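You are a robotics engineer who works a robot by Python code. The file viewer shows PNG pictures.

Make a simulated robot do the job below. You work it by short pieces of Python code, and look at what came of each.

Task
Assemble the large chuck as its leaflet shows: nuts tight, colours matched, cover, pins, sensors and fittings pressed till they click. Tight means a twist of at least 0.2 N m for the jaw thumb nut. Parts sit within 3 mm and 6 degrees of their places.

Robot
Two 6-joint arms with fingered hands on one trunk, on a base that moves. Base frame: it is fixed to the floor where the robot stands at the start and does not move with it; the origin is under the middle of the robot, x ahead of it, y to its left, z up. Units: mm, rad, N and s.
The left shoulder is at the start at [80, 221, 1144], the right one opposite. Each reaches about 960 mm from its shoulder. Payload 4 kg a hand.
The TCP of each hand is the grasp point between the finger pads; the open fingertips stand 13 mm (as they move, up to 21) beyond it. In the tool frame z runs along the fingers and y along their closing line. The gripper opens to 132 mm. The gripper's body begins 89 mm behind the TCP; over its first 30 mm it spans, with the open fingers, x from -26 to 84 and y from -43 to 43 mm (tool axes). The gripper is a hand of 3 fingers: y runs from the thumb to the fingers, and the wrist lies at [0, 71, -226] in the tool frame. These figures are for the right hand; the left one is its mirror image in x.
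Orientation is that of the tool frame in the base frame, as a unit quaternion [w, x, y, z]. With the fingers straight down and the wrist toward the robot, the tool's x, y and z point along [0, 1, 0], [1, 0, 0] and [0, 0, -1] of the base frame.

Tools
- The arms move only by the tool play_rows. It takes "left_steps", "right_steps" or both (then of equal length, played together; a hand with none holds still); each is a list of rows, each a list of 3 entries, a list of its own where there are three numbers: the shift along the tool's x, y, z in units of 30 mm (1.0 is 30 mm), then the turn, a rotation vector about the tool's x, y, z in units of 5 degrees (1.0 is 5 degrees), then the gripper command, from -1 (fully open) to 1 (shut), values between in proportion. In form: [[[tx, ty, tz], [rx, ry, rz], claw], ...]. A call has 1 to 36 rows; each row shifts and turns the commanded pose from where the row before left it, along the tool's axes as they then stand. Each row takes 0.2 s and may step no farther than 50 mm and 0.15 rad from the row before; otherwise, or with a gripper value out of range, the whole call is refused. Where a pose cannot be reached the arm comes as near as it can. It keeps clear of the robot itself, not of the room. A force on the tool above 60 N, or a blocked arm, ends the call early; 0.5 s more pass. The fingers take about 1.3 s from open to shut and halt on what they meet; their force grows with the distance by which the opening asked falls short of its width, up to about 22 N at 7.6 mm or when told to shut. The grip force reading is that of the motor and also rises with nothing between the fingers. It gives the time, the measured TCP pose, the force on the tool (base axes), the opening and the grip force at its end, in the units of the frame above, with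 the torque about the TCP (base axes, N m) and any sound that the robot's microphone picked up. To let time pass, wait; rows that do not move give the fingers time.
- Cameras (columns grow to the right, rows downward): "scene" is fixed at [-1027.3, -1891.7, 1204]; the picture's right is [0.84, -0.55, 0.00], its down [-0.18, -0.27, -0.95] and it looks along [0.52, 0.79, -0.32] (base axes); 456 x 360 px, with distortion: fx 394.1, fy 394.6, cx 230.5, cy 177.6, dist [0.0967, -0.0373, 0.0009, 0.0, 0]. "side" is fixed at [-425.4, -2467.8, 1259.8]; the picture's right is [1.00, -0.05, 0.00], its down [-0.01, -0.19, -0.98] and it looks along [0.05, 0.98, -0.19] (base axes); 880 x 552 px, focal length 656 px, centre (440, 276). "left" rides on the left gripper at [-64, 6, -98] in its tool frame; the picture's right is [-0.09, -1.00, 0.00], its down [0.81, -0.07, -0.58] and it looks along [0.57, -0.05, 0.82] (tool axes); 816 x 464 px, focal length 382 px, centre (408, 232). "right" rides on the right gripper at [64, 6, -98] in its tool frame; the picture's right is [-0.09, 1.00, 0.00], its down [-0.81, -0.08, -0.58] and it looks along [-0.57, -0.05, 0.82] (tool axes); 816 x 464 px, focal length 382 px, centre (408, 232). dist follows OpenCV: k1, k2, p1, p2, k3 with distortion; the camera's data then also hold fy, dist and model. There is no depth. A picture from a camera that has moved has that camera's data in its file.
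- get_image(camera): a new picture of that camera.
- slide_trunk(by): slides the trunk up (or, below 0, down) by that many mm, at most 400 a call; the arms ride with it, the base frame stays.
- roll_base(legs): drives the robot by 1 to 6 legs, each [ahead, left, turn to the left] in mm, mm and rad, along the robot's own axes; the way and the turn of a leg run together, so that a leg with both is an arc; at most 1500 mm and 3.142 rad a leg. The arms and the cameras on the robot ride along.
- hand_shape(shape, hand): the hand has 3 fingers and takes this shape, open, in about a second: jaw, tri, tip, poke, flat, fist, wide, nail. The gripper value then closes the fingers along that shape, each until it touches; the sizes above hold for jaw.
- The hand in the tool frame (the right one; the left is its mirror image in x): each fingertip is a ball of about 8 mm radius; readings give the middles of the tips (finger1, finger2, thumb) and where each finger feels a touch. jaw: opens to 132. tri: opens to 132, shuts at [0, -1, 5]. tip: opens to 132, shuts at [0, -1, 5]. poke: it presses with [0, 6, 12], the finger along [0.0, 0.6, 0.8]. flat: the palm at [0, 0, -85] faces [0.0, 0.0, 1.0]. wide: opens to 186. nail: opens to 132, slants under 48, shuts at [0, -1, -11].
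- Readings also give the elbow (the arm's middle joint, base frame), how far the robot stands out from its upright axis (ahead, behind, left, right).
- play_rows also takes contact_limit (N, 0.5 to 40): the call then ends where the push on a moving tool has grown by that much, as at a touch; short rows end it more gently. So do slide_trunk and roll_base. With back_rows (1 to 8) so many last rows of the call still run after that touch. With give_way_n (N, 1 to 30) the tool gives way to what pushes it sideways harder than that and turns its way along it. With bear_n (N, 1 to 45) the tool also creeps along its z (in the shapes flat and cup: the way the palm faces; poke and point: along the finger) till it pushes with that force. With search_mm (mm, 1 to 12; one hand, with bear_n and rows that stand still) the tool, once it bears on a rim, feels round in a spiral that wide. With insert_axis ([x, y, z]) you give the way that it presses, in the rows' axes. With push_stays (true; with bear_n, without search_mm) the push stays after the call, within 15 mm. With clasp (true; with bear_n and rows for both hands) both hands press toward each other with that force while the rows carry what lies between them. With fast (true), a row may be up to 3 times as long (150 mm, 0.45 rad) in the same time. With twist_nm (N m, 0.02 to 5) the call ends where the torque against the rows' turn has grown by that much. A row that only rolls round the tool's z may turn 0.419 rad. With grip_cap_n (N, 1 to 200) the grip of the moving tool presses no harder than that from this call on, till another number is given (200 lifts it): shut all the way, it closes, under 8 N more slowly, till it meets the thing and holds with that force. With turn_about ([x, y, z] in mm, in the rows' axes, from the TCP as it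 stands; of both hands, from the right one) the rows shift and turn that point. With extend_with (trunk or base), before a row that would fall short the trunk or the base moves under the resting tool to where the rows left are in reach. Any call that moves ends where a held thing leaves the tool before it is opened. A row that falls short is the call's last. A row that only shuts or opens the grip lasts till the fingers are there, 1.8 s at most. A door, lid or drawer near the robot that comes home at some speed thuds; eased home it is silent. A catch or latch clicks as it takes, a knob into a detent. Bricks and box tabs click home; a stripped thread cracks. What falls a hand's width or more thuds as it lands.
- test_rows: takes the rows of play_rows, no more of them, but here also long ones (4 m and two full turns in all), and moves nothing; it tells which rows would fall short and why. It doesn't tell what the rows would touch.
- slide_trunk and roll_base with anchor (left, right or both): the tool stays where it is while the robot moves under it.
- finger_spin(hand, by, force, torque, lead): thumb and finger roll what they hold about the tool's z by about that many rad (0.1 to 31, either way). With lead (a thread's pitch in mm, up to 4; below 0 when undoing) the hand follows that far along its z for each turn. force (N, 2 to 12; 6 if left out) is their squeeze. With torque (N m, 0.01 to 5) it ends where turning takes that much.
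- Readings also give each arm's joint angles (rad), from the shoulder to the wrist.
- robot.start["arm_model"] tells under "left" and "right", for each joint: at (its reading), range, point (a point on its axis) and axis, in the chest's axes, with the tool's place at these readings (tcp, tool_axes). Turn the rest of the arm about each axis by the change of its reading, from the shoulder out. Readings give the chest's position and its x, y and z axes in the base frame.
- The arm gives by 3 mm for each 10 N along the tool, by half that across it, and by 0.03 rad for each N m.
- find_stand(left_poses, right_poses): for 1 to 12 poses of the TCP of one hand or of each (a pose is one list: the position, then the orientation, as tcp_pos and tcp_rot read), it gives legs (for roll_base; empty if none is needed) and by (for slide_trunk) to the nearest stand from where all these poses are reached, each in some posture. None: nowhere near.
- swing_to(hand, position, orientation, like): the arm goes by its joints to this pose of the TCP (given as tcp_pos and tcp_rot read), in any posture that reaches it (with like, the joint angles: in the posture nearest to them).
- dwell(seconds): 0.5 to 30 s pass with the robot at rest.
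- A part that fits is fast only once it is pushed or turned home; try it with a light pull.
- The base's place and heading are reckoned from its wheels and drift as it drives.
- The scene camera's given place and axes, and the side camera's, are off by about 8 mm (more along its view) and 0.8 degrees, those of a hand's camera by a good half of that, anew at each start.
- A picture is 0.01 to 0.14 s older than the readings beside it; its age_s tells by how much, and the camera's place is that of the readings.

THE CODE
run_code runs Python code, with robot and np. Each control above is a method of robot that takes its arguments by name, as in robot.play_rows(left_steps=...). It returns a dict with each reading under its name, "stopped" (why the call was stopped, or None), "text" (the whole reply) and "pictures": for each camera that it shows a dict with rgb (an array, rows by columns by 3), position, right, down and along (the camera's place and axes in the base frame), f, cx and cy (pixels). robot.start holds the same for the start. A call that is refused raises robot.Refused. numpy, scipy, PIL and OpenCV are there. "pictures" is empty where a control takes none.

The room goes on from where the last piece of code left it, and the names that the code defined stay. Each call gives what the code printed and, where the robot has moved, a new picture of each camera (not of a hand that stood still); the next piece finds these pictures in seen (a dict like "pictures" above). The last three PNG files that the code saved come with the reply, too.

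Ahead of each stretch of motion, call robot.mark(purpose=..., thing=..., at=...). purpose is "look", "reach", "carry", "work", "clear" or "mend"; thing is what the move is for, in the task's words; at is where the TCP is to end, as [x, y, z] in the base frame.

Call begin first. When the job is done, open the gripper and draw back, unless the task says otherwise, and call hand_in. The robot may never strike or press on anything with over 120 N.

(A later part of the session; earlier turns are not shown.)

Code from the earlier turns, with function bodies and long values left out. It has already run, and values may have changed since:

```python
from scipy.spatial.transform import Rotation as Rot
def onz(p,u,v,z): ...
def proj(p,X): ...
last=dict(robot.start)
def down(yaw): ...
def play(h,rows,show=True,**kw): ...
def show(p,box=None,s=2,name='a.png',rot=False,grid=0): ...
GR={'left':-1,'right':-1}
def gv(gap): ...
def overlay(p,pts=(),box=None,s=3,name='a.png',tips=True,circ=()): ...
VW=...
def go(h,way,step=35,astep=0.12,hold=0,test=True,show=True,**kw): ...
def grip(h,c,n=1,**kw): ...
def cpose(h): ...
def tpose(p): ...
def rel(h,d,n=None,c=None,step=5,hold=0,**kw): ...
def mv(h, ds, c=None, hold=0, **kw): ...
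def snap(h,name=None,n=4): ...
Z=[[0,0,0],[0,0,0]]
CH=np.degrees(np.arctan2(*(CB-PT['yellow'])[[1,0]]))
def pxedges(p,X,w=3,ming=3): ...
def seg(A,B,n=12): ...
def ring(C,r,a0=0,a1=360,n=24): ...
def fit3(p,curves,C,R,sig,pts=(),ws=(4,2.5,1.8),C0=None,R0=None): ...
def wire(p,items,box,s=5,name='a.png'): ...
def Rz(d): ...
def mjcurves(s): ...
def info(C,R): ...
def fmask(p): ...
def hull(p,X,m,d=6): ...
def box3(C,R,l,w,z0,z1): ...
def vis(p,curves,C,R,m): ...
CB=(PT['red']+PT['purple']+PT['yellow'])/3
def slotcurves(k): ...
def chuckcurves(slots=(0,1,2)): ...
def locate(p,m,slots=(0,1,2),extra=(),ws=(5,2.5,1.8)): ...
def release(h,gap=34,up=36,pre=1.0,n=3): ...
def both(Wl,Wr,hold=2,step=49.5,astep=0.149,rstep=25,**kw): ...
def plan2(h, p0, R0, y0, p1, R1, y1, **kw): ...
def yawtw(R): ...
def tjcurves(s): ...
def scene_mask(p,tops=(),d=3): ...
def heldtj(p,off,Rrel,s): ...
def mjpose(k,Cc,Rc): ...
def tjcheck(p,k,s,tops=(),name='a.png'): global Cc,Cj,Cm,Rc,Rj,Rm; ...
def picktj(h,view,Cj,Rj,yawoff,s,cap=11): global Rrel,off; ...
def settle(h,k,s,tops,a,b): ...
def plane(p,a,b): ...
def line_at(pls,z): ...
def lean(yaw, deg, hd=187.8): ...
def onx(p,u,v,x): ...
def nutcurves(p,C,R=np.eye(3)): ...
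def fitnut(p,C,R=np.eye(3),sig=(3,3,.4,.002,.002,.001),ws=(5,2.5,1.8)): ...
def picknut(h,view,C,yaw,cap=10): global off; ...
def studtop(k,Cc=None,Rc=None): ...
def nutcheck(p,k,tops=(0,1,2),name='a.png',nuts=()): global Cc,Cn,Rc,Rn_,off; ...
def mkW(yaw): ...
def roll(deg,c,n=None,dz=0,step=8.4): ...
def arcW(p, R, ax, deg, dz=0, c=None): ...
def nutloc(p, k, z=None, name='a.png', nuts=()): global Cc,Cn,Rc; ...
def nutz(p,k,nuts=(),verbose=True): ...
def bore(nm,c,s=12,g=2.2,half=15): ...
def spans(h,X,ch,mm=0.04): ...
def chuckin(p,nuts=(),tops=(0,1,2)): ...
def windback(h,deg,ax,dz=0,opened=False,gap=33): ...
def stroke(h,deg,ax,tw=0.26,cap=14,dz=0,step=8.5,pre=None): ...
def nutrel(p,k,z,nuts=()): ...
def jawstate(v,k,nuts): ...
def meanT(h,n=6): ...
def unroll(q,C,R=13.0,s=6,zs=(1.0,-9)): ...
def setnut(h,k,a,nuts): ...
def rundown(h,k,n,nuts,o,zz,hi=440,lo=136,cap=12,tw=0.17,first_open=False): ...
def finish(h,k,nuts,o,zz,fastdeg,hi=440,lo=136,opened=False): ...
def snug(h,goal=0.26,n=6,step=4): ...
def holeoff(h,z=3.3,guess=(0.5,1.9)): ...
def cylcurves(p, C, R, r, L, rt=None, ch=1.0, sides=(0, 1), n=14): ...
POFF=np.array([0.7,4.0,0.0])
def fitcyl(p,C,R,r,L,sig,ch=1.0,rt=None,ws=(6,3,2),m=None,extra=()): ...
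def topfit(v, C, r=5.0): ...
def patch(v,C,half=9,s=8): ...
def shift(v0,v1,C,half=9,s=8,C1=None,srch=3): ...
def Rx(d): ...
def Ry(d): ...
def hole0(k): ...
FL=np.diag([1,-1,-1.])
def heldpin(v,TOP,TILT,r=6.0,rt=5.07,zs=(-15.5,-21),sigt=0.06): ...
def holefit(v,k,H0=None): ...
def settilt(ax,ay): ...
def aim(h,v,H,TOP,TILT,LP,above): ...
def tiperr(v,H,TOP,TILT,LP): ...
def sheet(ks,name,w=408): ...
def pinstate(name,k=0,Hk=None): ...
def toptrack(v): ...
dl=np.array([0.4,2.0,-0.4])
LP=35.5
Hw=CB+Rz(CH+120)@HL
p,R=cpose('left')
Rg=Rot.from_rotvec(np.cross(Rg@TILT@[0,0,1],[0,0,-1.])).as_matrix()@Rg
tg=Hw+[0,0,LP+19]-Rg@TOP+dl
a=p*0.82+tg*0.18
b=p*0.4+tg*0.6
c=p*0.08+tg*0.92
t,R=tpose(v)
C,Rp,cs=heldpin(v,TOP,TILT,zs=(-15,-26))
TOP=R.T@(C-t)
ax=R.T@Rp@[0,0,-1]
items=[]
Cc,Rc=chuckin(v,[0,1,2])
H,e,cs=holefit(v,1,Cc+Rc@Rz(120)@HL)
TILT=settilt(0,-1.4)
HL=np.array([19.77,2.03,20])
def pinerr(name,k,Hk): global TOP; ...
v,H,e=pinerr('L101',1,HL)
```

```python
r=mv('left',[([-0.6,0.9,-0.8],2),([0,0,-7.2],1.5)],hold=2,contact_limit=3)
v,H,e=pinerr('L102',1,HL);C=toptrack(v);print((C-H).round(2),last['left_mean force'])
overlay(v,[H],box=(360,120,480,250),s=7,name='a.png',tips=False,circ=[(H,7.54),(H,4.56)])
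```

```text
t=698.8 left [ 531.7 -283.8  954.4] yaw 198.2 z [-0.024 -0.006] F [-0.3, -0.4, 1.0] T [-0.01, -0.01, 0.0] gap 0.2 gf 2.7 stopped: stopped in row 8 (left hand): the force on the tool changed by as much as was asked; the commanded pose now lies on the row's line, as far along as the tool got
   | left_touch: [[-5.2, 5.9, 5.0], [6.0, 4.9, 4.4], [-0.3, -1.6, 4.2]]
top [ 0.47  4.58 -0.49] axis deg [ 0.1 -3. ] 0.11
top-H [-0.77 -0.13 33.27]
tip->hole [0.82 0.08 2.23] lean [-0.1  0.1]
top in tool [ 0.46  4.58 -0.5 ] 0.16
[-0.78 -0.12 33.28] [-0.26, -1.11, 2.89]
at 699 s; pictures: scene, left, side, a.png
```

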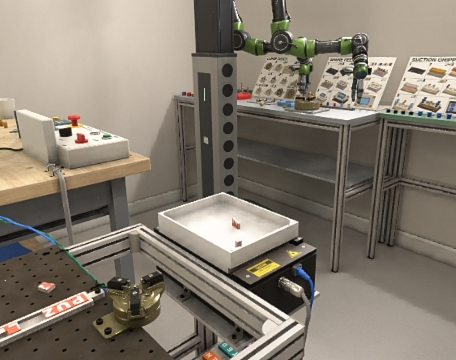

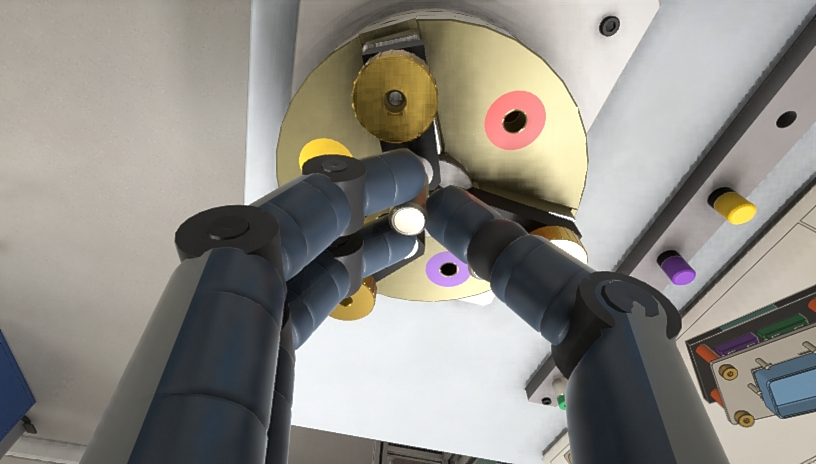

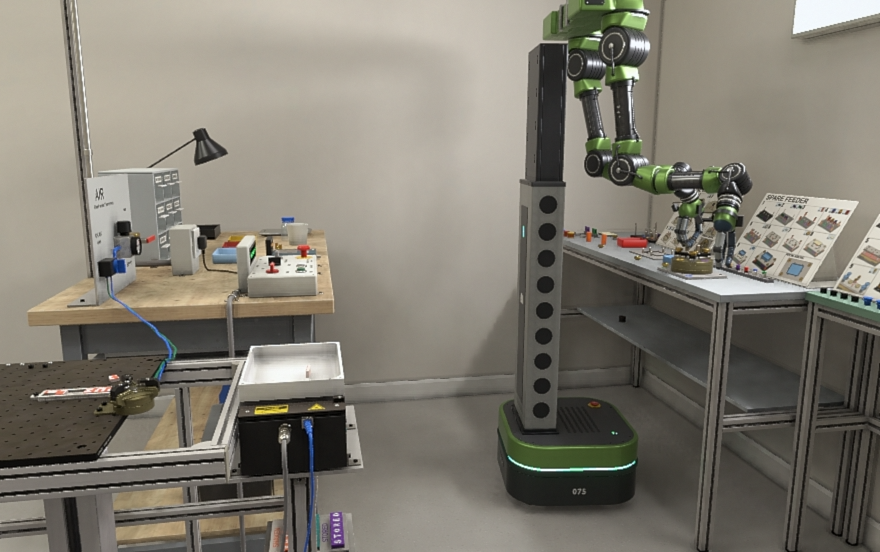

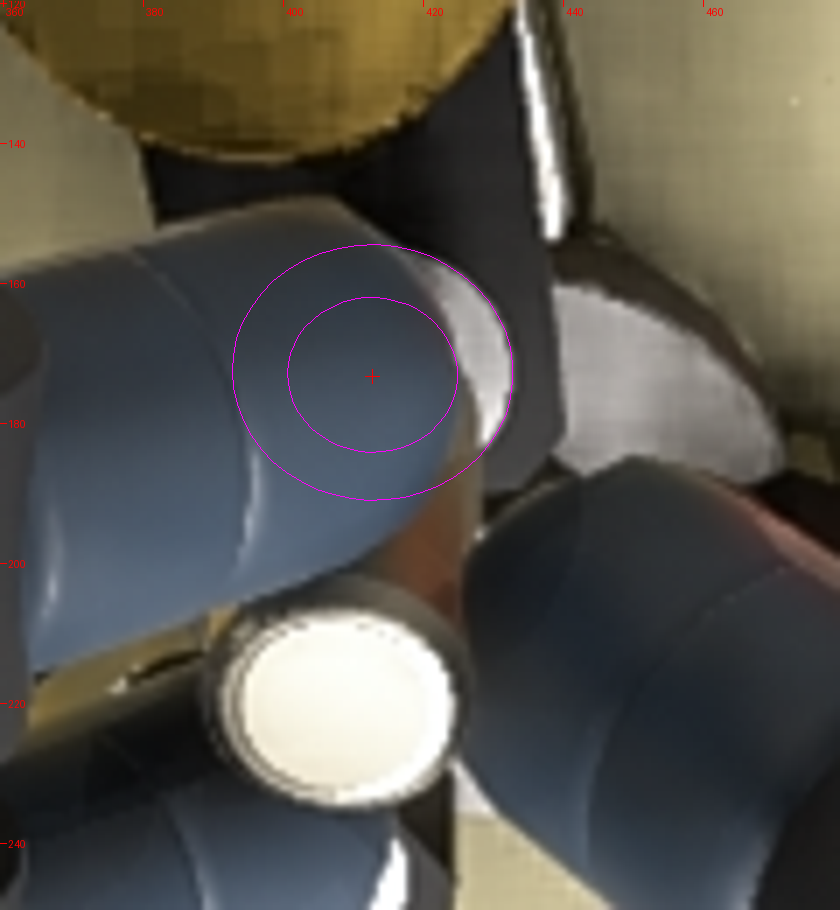

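```python
p,R=cpose('left');ax=(R.T@np.array([0,0,-1.])).tolist();g=GR['left']
r=play('left',[[(R.T@[0.6,0,0]/30).tolist(),[0,0,0],g]]+[Z+[g]]*3,bear_n=4,insert_axis=ax)
v,H,e=pinerr('L103',1,HL);C=toptrack(v);print((C-H).round(2),last['left_mean force'])
```

```text
t=699.8 left [ 532.4 -284.3  954.5] yaw 198.2 z [-0.024 -0.009] F [-1.1, 0.0, 3.3] T [0.01, -0.02, -0.02] gap 0.2 gf 3.2 stopped: None
   | left_touch: [[-5.0, 5.7, 4.5], [6.0, 4.9, 5.1], [-1.0, -1.6, 4.1]]
top [ 0.73  4.49 -0.5 ] axis deg [ 0.1 -1.9] 0.2
top-H [ 0.09 -0.18 32.85]
tip->hole [-0.06  0.23  2.65] lean [-0.  -0.1]
top in tool [ 0.53  4.52 -0.82] 0.16
[ 0.01  0.   33.17] [0.23, -0.36, 2.72]
at 700 s; pictures: scene, side
```

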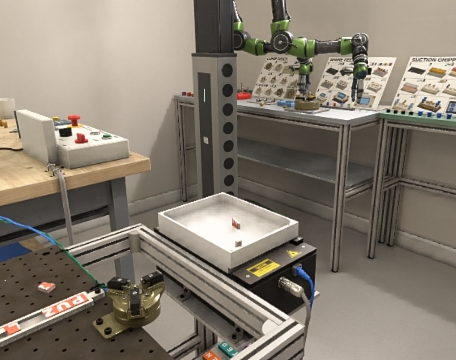

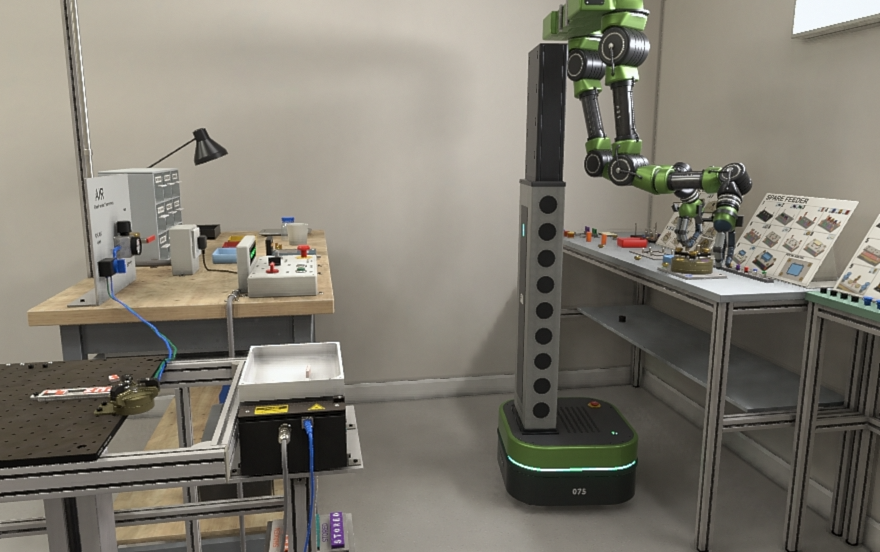

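```python
p,R=cpose('left');ax=(R.T@np.array([0,0,-1.])).tolist();g=GR['left']
robot.mark(purpose='work',thing='second steel pin in the left top jaw',at=(p-[0,0,2]).round(1).tolist())
r=play('left',[Z+[g]]*6,bear_n=7.5,insert_axis=ax,grip_cap_n=6)
v,H,e=pinerr('L104',1,HL);C=toptrack(v);print((C-H).round(2),last['left_mean force'])
overlay(v,[H],box=(360,120,480,250),s=7,name='a.png',tips=False,circ=[(H,7.54),(C,5.07)])
```

```text
t=701.4 left [ 532.2 -284.6  952.5] yaw 198.2 z [-0.025 -0.008] F [0.3, -0.3, 6.4] T [0.03, 0.0, -0.01] gap 1.3 gf 5.6 stopped: None
   | left_touch: [[-5.8, 4.8, 5.1], [6.1, 5.6, 6.1], [-1.3, -0.4, 3.1]]
top [ 0.37  4.61 -0.5 ] axis deg [ 6.2 -1.3] 0.54
top-H [ 0.07 -0.86 31.03]
tip->hole [-0.02  0.85  4.47] lean [-0.1  0. ]
top in tool [ 0.95  5.36 -1.52] 0.12
[-0.44 -1.64 32.07] [-0.28, -0.06, 4.81]
at 701 s; pictures: scene, side, a.png
```

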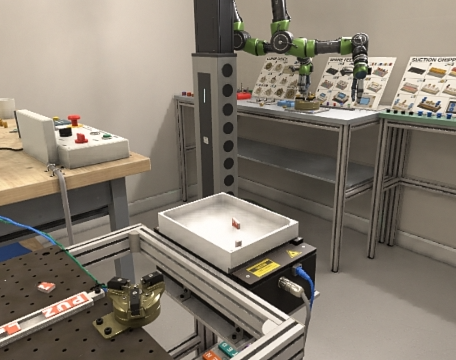

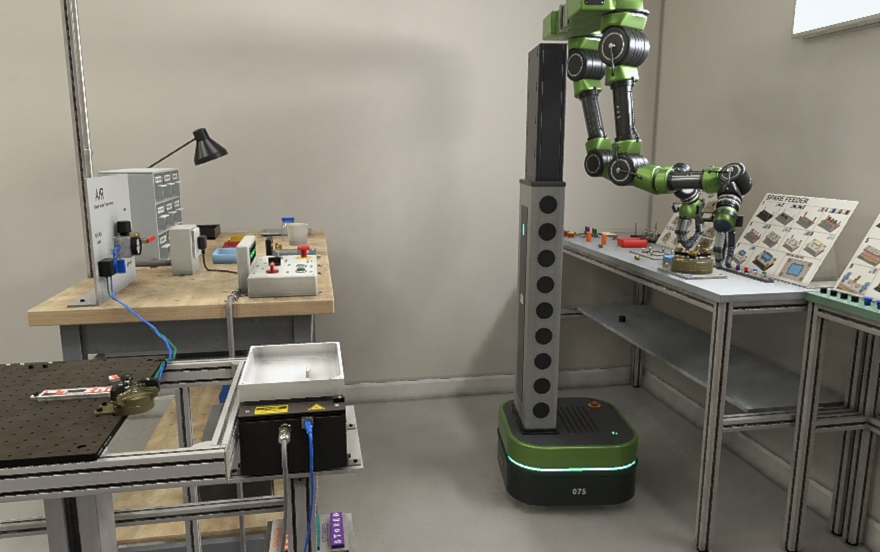

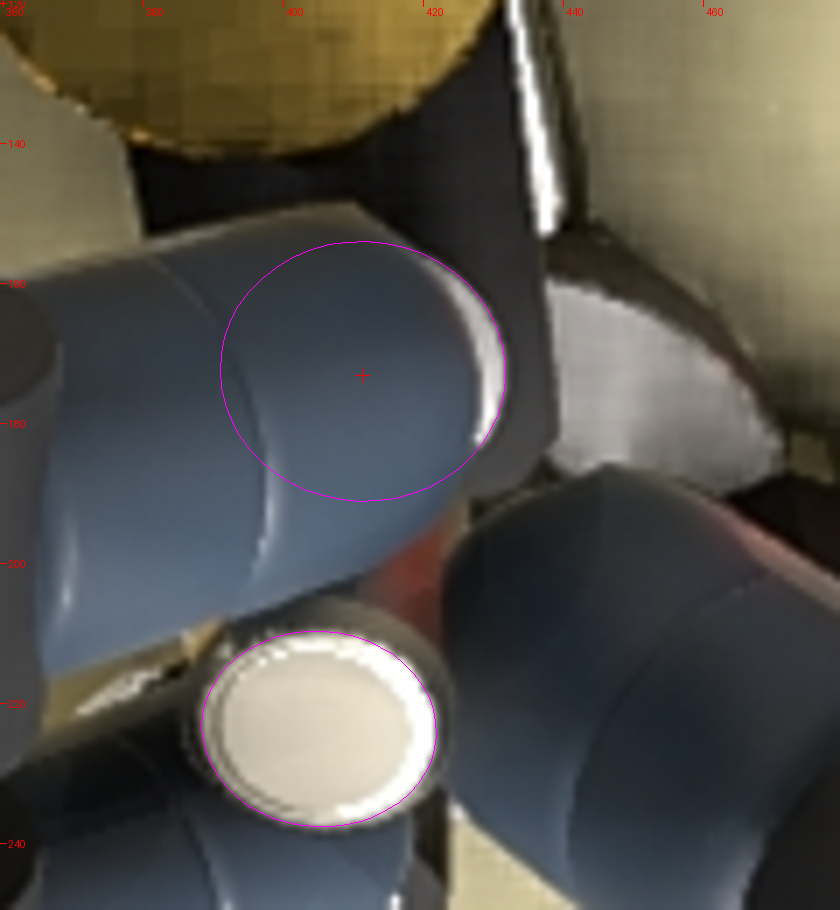

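```python
p,R=cpose('left');z3=[0,0,0]
robot.mark(purpose='clear',thing='second steel pin',at=(p+[0,0,21]).round(1).tolist())
rows=[[z3,z3,gv(8)],[[0,0.5/30,-2/30],z3,gv(16)],[[0,1/30,-6/30],z3,gv(16)],[[0,1/30,-8/30],z3,gv(16)],[[0,1/30,-6.5/30],z3,gv(16)],Z+[gv(16)]]
r=play('left',rows);GR['left']=gv(16)
def freepin(name,k,Hk,z=32,L=28,r=6.0,rt=5.07,uv=None,h='left',H0=None):
    v=snap(h,name) if name not in VW else VW[name];t,R=tpose(v)
    if H0 is None: Cc,Rc=chuckin(v,[0,1,2]);H0=Cc+Rc@Rz(120*k)@Hk
    best=None
    for dx,dy in [(0,0)]+[(3*np.cos(a),3*np.sin(a)) for a in np.arange(8)*np.pi/4]:
        X=H0+[dx,dy,z];a=X-H0;a/=np.linalg.norm(a);R0=Rot.from_rotvec(np.cross([0,0,1],a)).as_matrix()
        try: C,Rp,e,cs=fitcyl(v,X,R0,r,L,[3,3,1,.1,.1,.001],extra=[ring([0,0,0],rt,n=48)],ws=(4,2.5,1.5))
        except Exception as ex: continue
        if best is None or e<best[2]: best=(C,Rp,e,cs)
    C,Rp,e,cs=best;print('top-H',(C-H0).round(2),'lean',np.degrees(Rp[:2,2]).round(1),e,'base',(C-Rp[:,2]*L-H0).round(2),'in tool',(R.T@(C-t)).round(2))
    u=proj(v,(C+H0)/2).astype(int);wire(v,[(cs,C,Rp,'magenta'),([ring([0,0,0],7.54)],H0,np.eye(3),'cyan')],(u[0]-70,u[1]-60,u[0]+70,u[1]+60),s=7)
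    return v,H0,C,Rp
v,H0,C,Rp=freepin('L105',1,HL)
```

```text
t=703.4 left [ 530.2 -285.3  971.9] yaw 198.2 z [-0.026 -0.005] F [-0.1, 0.4, 0.5] T [0.0, -0.01, -0.03] gap 16.5 gf 0.2 stopped: None
top-H [ 2.53 -3.16 31.87] lean [ 7.1 -7.2] 0.4 base [-0.96  0.34  4.31] in tool [ 3.65  0.   18.34]
at 703 s; pictures: scene, left, side, a.png
```

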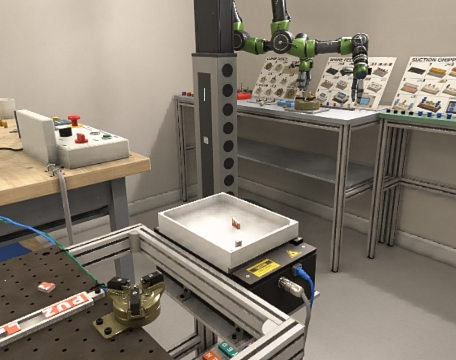

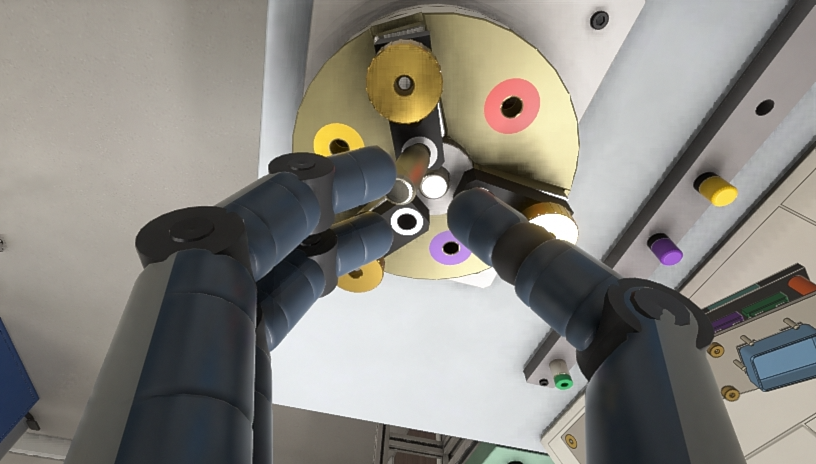

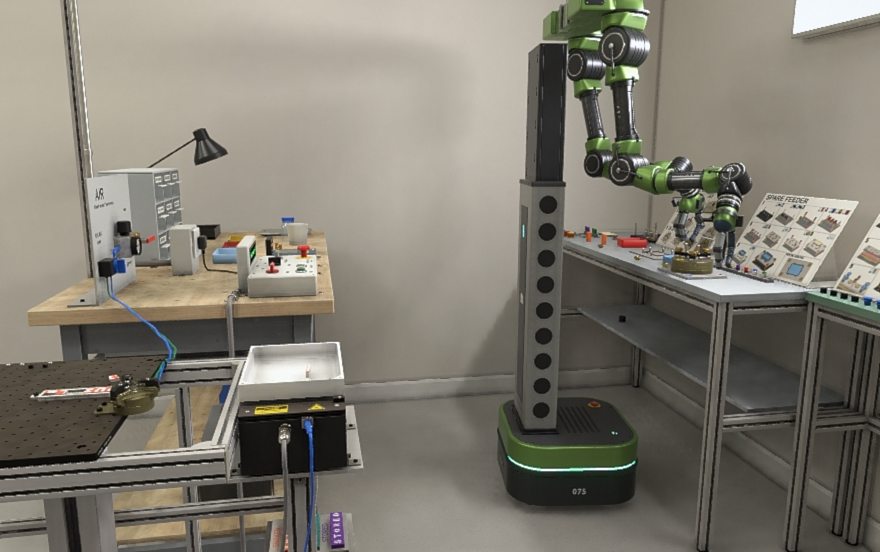

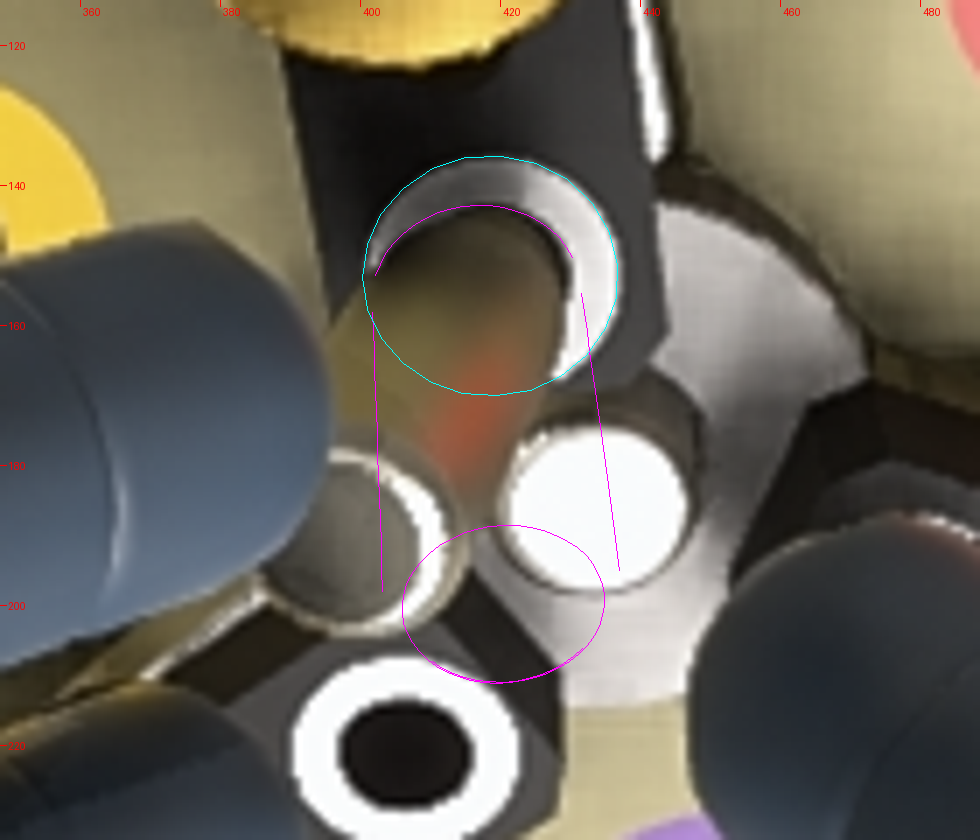

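```python
def freepin(v,H0,uv,z=32,L=28,r=6.0,rt=5.07):
    t,R=tpose(v);X=onz(v,*uv,H0[2]+z);a=X-H0;a/=np.linalg.norm(a);R0=Rot.from_rotvec(np.cross([0,0,1],a)).as_matrix()
    C,Rp,e,cs=fitcyl(v,X,R0,r,L,[2,2,1,.06,.06,.001],extra=[ring([0,0,0],rt,n=48)],ws=(3,2,1.5))
    print('top-H',(C-H0).round(2),'lean',np.degrees(Rp[:2,2]).round(1),e,'base',(C-Rp[:,2]*L-H0).round(2),'in tool',(R.T@(C-t)).round(2))
    u=proj(v,(C+H0)/2).astype(int);wire(v,[(cs,C,Rp,'magenta'),([ring([0,0,0],7.54)],H0,np.eye(3),'cyan')],(u[0]-70,u[1]-60,u[0]+70,u[1]+60),s=7)
    return C,Rp
C,Rp=freepin(v,H0,(397.5,190.5))
```

```text
top-H [-6.19 -2.83 32.73] lean [-10.4  -6.4] 0.65 base [-1.11  0.29  5.38] in tool [ 0.62  8.21 17.71]
at 703 s; pictures: a.png
```

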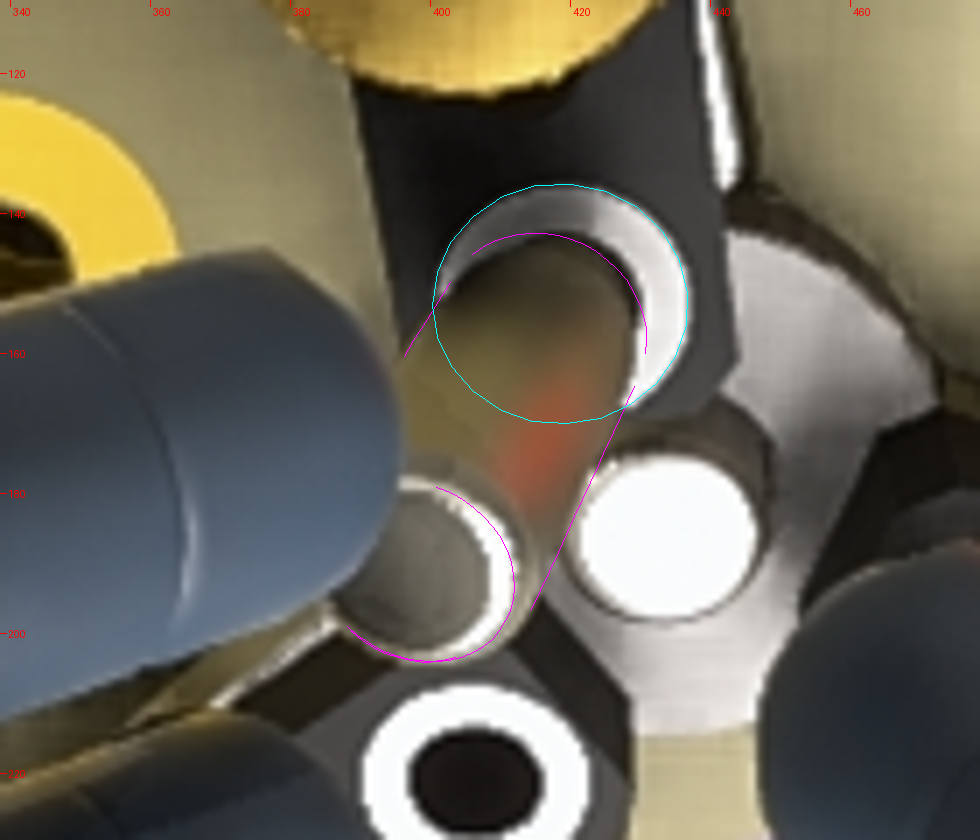

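```python
PP=np.array([-0.3,-4.1,12.9])
Ctop=H0+[-6.2,-2.4,32.4]
p,R=cpose('left');t,_=tpose(v)
tg=Ctop+[0,0,5.5]-R@PP+(p-t)
robot.mark(purpose='reach',thing='top of the second steel pin',at=(tg-[0,0,5]).round(1).tolist())
r=go('left',[(tg,R,1.0,4.5)],hold=2,grip_cap_n=8)
v=snap('left','L106');print(v['tips'])
t,R=tpose(v);Cc,Rc=chuckin(v,[0,1,2]);H0=Cc+Rc@Rz(120)@HL;Ctop=H0+[-6.2,-2.4,32.4];print((R.T@(Ctop-t)).round(2))
overlay(v,[Ctop,t+R@PP],box=(370,120,510,250),s=7,name='a.png',tips=False,circ=[(Ctop,5.07),(H0,7.54)])
```

```text
t=704.9 left [ 518.2 -288.7  972.4] yaw 198.1 z [-0.025 -0.005] F [0.6, 0.0, 0.4] T [-0.02, -0.02, -0.04] gap 0.1 gf 8.2 stopped: None
[[-11.5   4.5   4. ]
 [ 12.6   4.2   4.5]
 [  0.4  -3.1   1.6]]
[-0.14 -4.27 18.4 ]
at 705 s; pictures: scene, left, side, a.png
```

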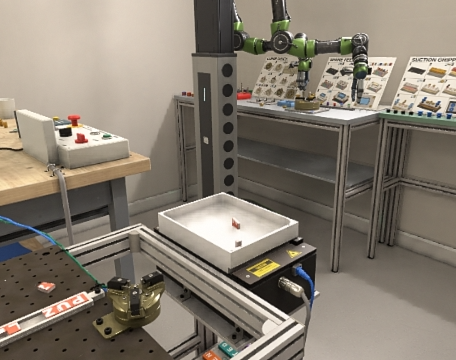

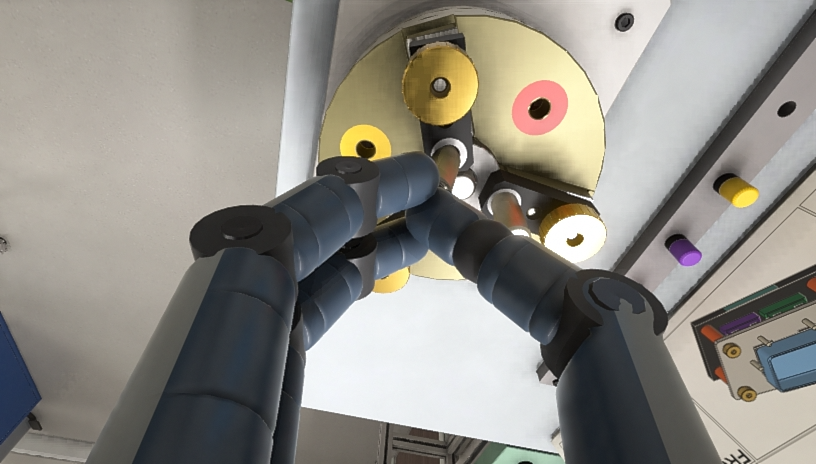

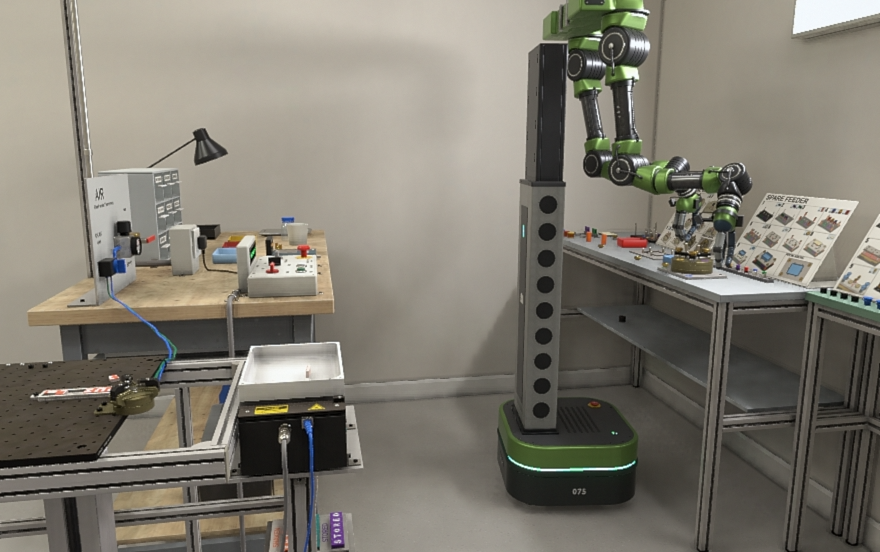

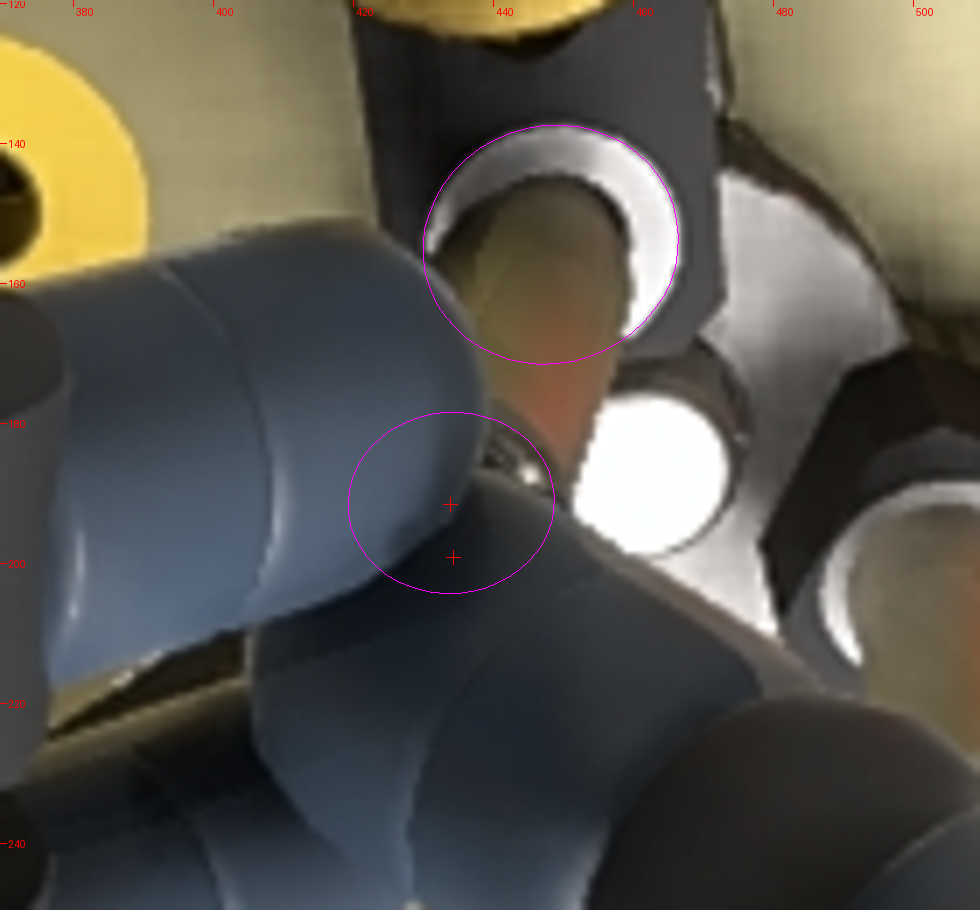

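```python
p,R=cpose('left');ax=(R.T@np.array([0,0,-1.])).tolist();g=GR['left']
dv=np.array([7.4,2.7,0])
robot.mark(purpose='work',thing='second steel pin in the left top jaw',at=(p+dv-[0,0,12]).round(1).tolist())
d=R.T@dv/4/30
rows=[Z+[g]]*6+[[d.tolist(),[0,0,0],g]]*4+[Z+[g]]*2
r=play('left',rows,bear_n=3.5,insert_axis=ax)
def pressview(name,k,Hk,z=32,zb=4):
    v=snap('left',name);print(v['tips'].tolist(),last['left_mean force'])
    t,R=tpose(v);Cc,Rc=chuckin(v,[0,1,2]);H0=Cc+Rc@Rz(120*k)@Hk;print('plumb top in tool',(R.T@(H0+[0,0,z]-t)).round(2))
    im=overlay(v,[],box=(370,120,510,250),s=7,name=None,tips=False)
    wire(v,[(cylcurves(v,H0+[0,0,z],np.eye(3),6,z-zb),H0+[0,0,z],np.eye(3),'magenta'),([ring([0,0,0],7.54)],H0,np.eye(3),'cyan')],(370,120,510,250),s=7);return v
v=pressview('L107',1,HL)
```

```text
t=707.7 left [ 526.3 -286.2  968.7] yaw 198.2 z [-0.025 -0.007] F [0.2, -1.4, 2.7] T [0.0, 0.04, 0.02] gap 0.1 gf 8.5 stopped: None
[[-11.5, 4.5, 4.0], [12.6, 4.2, 4.5], [-0.4, -2.7, 2.5]] [-0.12, -0.03, 4.23]
plumb top in tool [-0.23 -2.68 14.65]
at 708 s; pictures: scene, left, side, a.png
```

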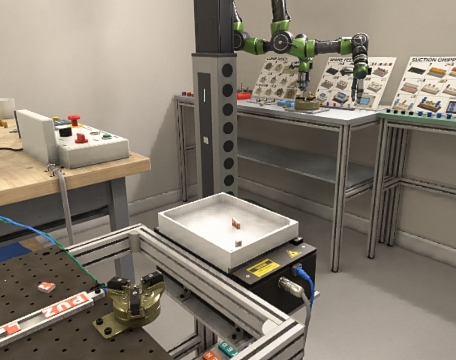

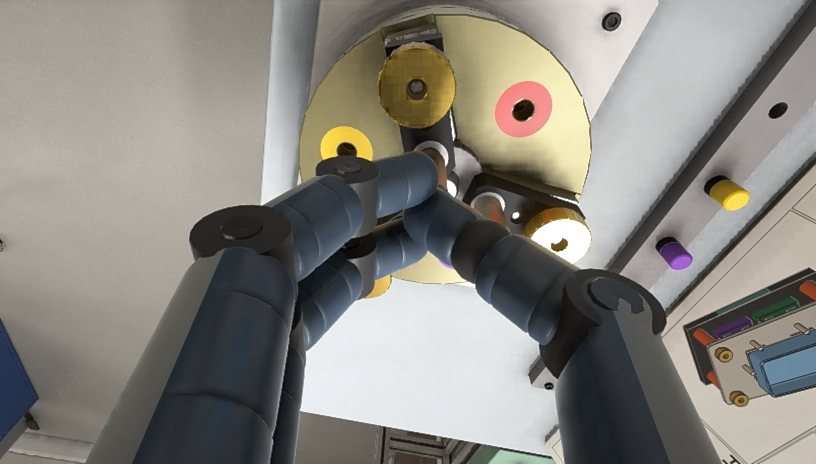

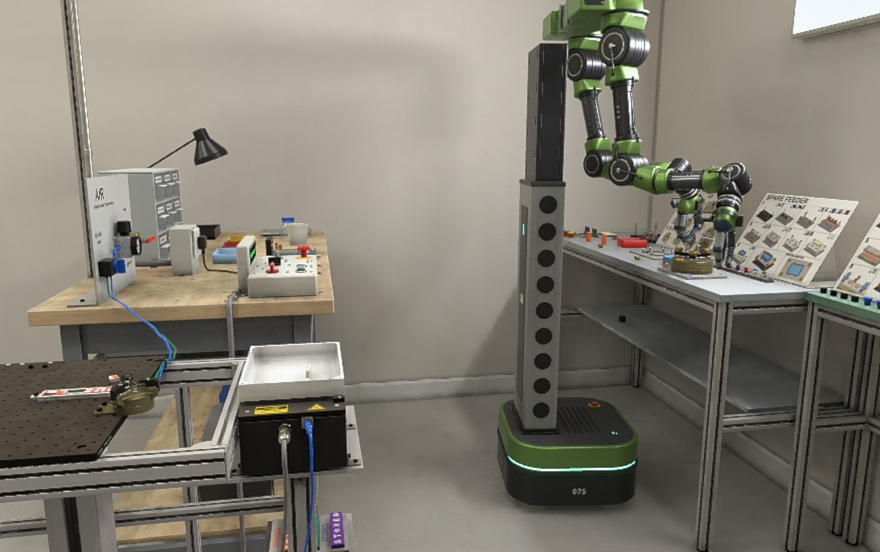

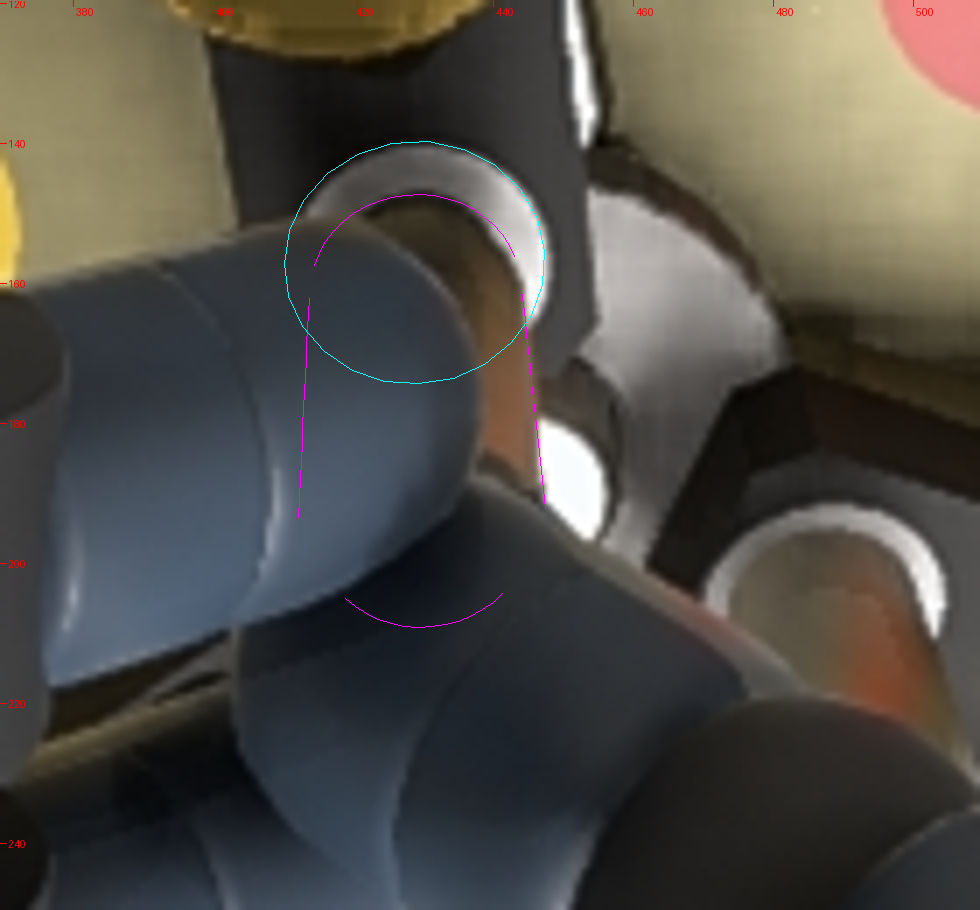

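```python
p,R=cpose('left');ax=(R.T@np.array([0,0,-1.])).tolist();g=GR['left']
rows=[[[0,-0.5/30,0],[0,0,0],g]]*2+[Z+[g]]*5
r=play('left',rows,bear_n=20,insert_axis=ax)
v=pressview('L108',1,HL,28,0)
```

```text
t=709.3 left [ 528.4 -287.3  960.5] yaw 198.2 z [-0.021 -0.007] F [0.7, 2.3, 18.8] T [0.11, 0.03, 0.01] gap 0.1 gf 8.5 stopped: None
   | left_touch: [-, -, [-2.9, 0.2, 9.0]]
   | heard: snap
[[-11.5, 4.5, 4.0], [12.6, 4.2, 4.5], [-0.5, -1.0, 0.3]] [0.58, 1.06, 13.0]
plumb top in tool [-2.1  -0.45 10.73]
at 709 s; pictures: scene, left, side, a.png
```

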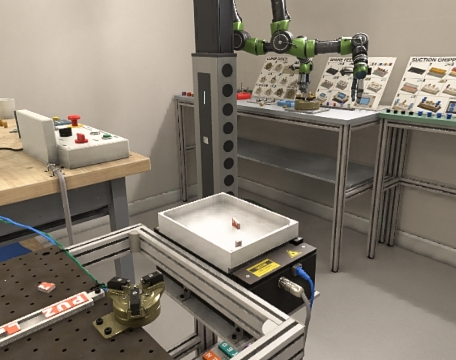

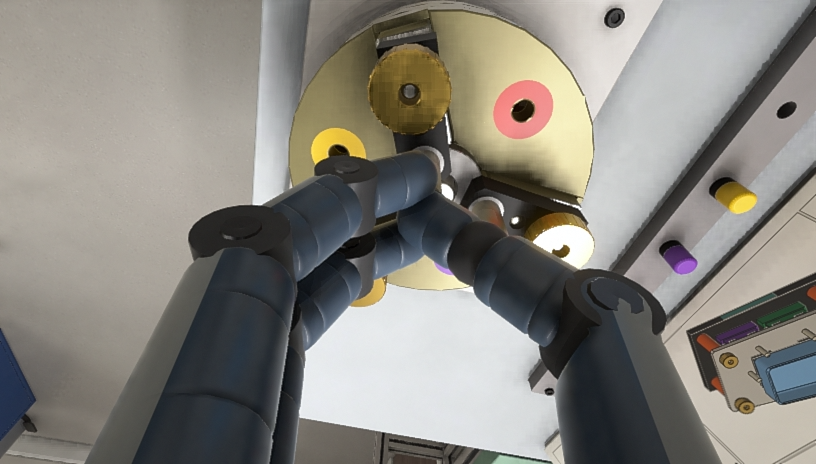

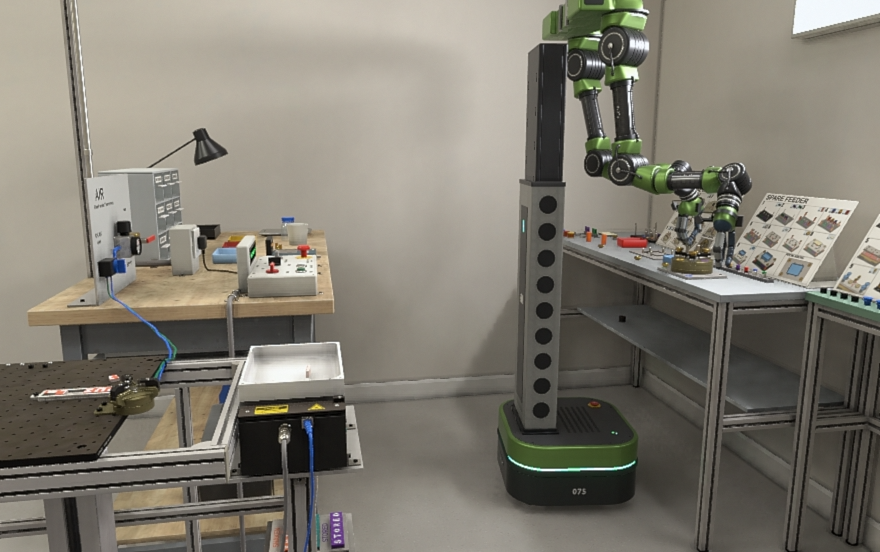

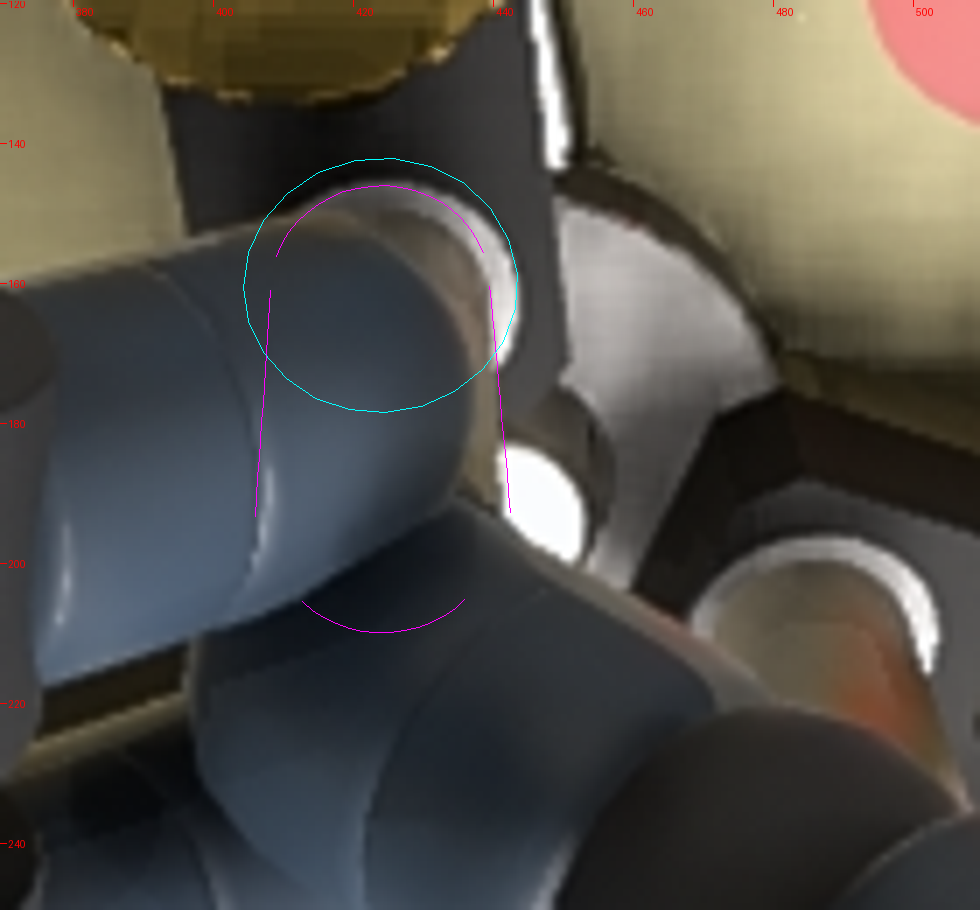

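```python
p,R=cpose('left');Rg=down(188);B=np.array([0,0,7.5])
P3=np.array([680.8,-124.0,889.8]);tg=P3-Rg@POFF+[0,0,18]+dl
robot.mark(purpose='reach',thing='third steel pin',at=(tg-[0,0,18]).round(1).tolist())
m=p*0.5+tg*0.5;m[2]=962
r=go('left',[(p+[0,0,12],R,None,12),(p+[6,6,20]+B,R,gv(24),18),(m+B,Rg,gv(24),35),(tg+[0,0,10]+B,Rg,gv(24),35),(tg+B,Rg,gv(24),10)],hold=1)
v=snap('left','L109')
C,Rp,e,cs=fitcyl(v,P3,np.eye(3),6.0,27.5,[3,3,.5,.03,.03,.001],extra=[ring([0,0,0],5.07,n=48)]);print(C.round(2),np.degrees(Rp[:2,2]).round(1),e)
t,R=tpose(v);print('in tool',(R.T@(C-t)).round(2))
wire(v,[(cs,C,Rp,'magenta')],(330,100,510,260),s=6)
```

```text
t=712.0 left [ 683.1 -118.8  906.4] yaw 188.0 z [-0.003  0.004] F [0.0, 0.5, 0.2] T [0.02, -0.01, -0.03] gap 23.7 gf 0.1 stopped: None
[ 680.59 -123.36  889.66] [ 0.3 -0.6] 0.21
in tool [ 1.97  2.35 17.18]
at 712 s; pictures: scene, left, side, a.png
```

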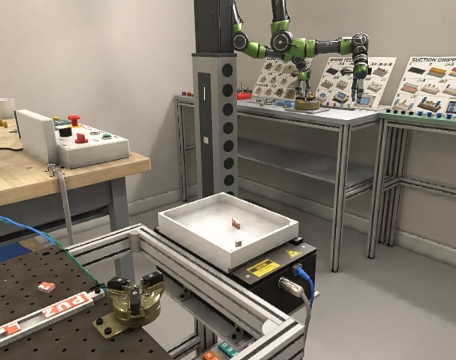

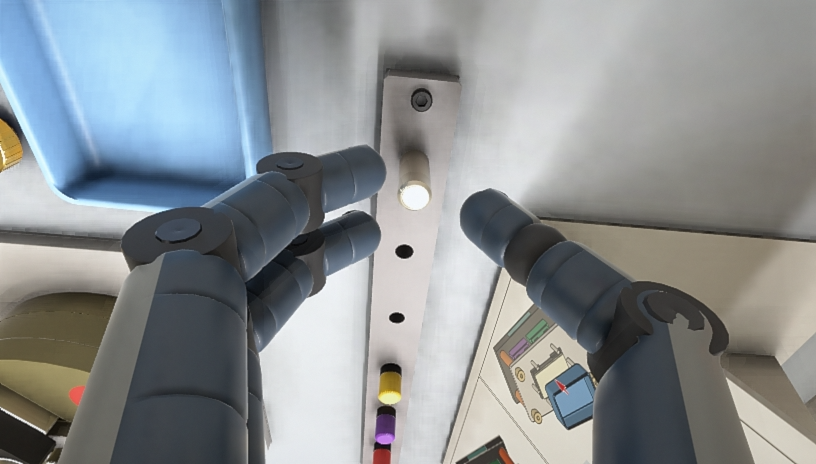

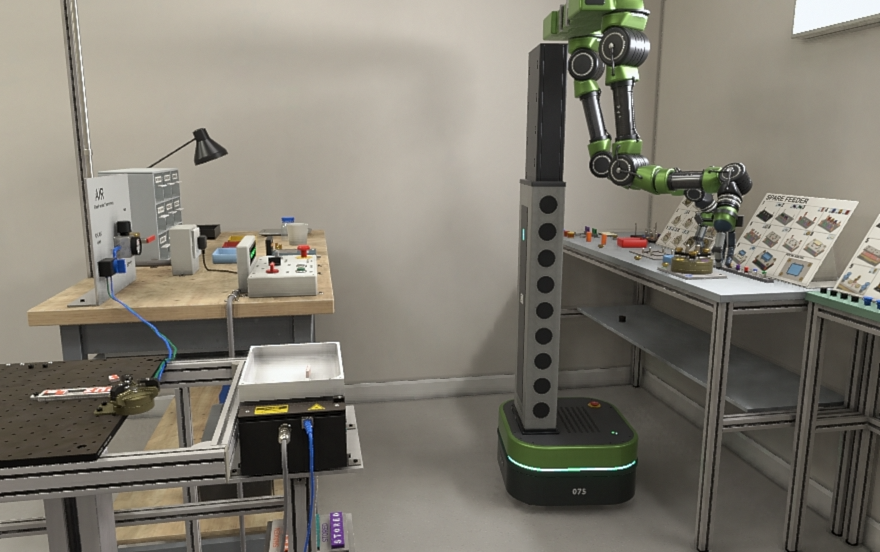

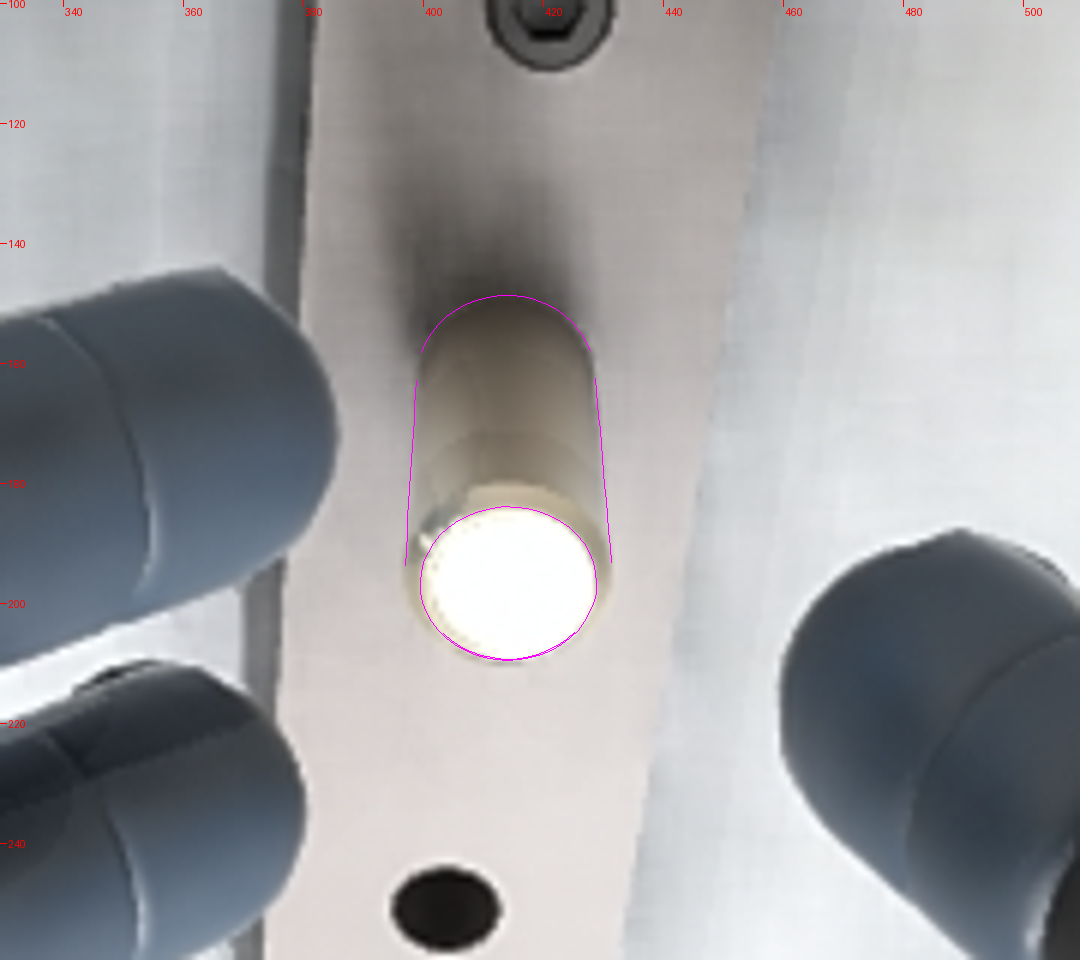

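```python
v=VW['L109'];t,R=tpose(v);d=R.T@(C-t)-np.array([0.4,4.0,0])
r=rel('left',d,n=3,hold=1,c=gv(16))
r=grip('left',gv(0.7),grip_cap_n=3.5)
v=snap('left','L110');C=toptrack(v)
assert len(last['left_touch'])==3 if not isinstance(last['left_touch'],str) else True
show(v,(330,120,510,270),s=6,name='a.png')
```

```text
t=712.9 left [ 685.  -120.5  887.9] yaw 188.0 z [-0.     0.004] F [-0.5, 0.6, 0.7] T [0.02, 0.01, 0.0] gap 16.7 gf 0.0 stopped: None
t=714.6 left [ 684.8 -120.4  887.7] yaw 188.0 z [0.    0.003] F [0.0, 0.1, -0.1] T [0.01, 0.01, -0.02] gap 2.7 gf 3.3 stopped: None
   | left_touch: [[-6.1, 5.7, 5.1], [4.9, 6.0, 4.7], [-0.4, -1.5, 4.2]]
   tips [[-11.3, 9.2, 4.7], [12.2, 7.4, 4.4], [0.4, -8.5, 4.2]]
top in tool [ 0.15  4.51 -0.04] 0.11
at 715 s; pictures: scene, left, side, a.png
```

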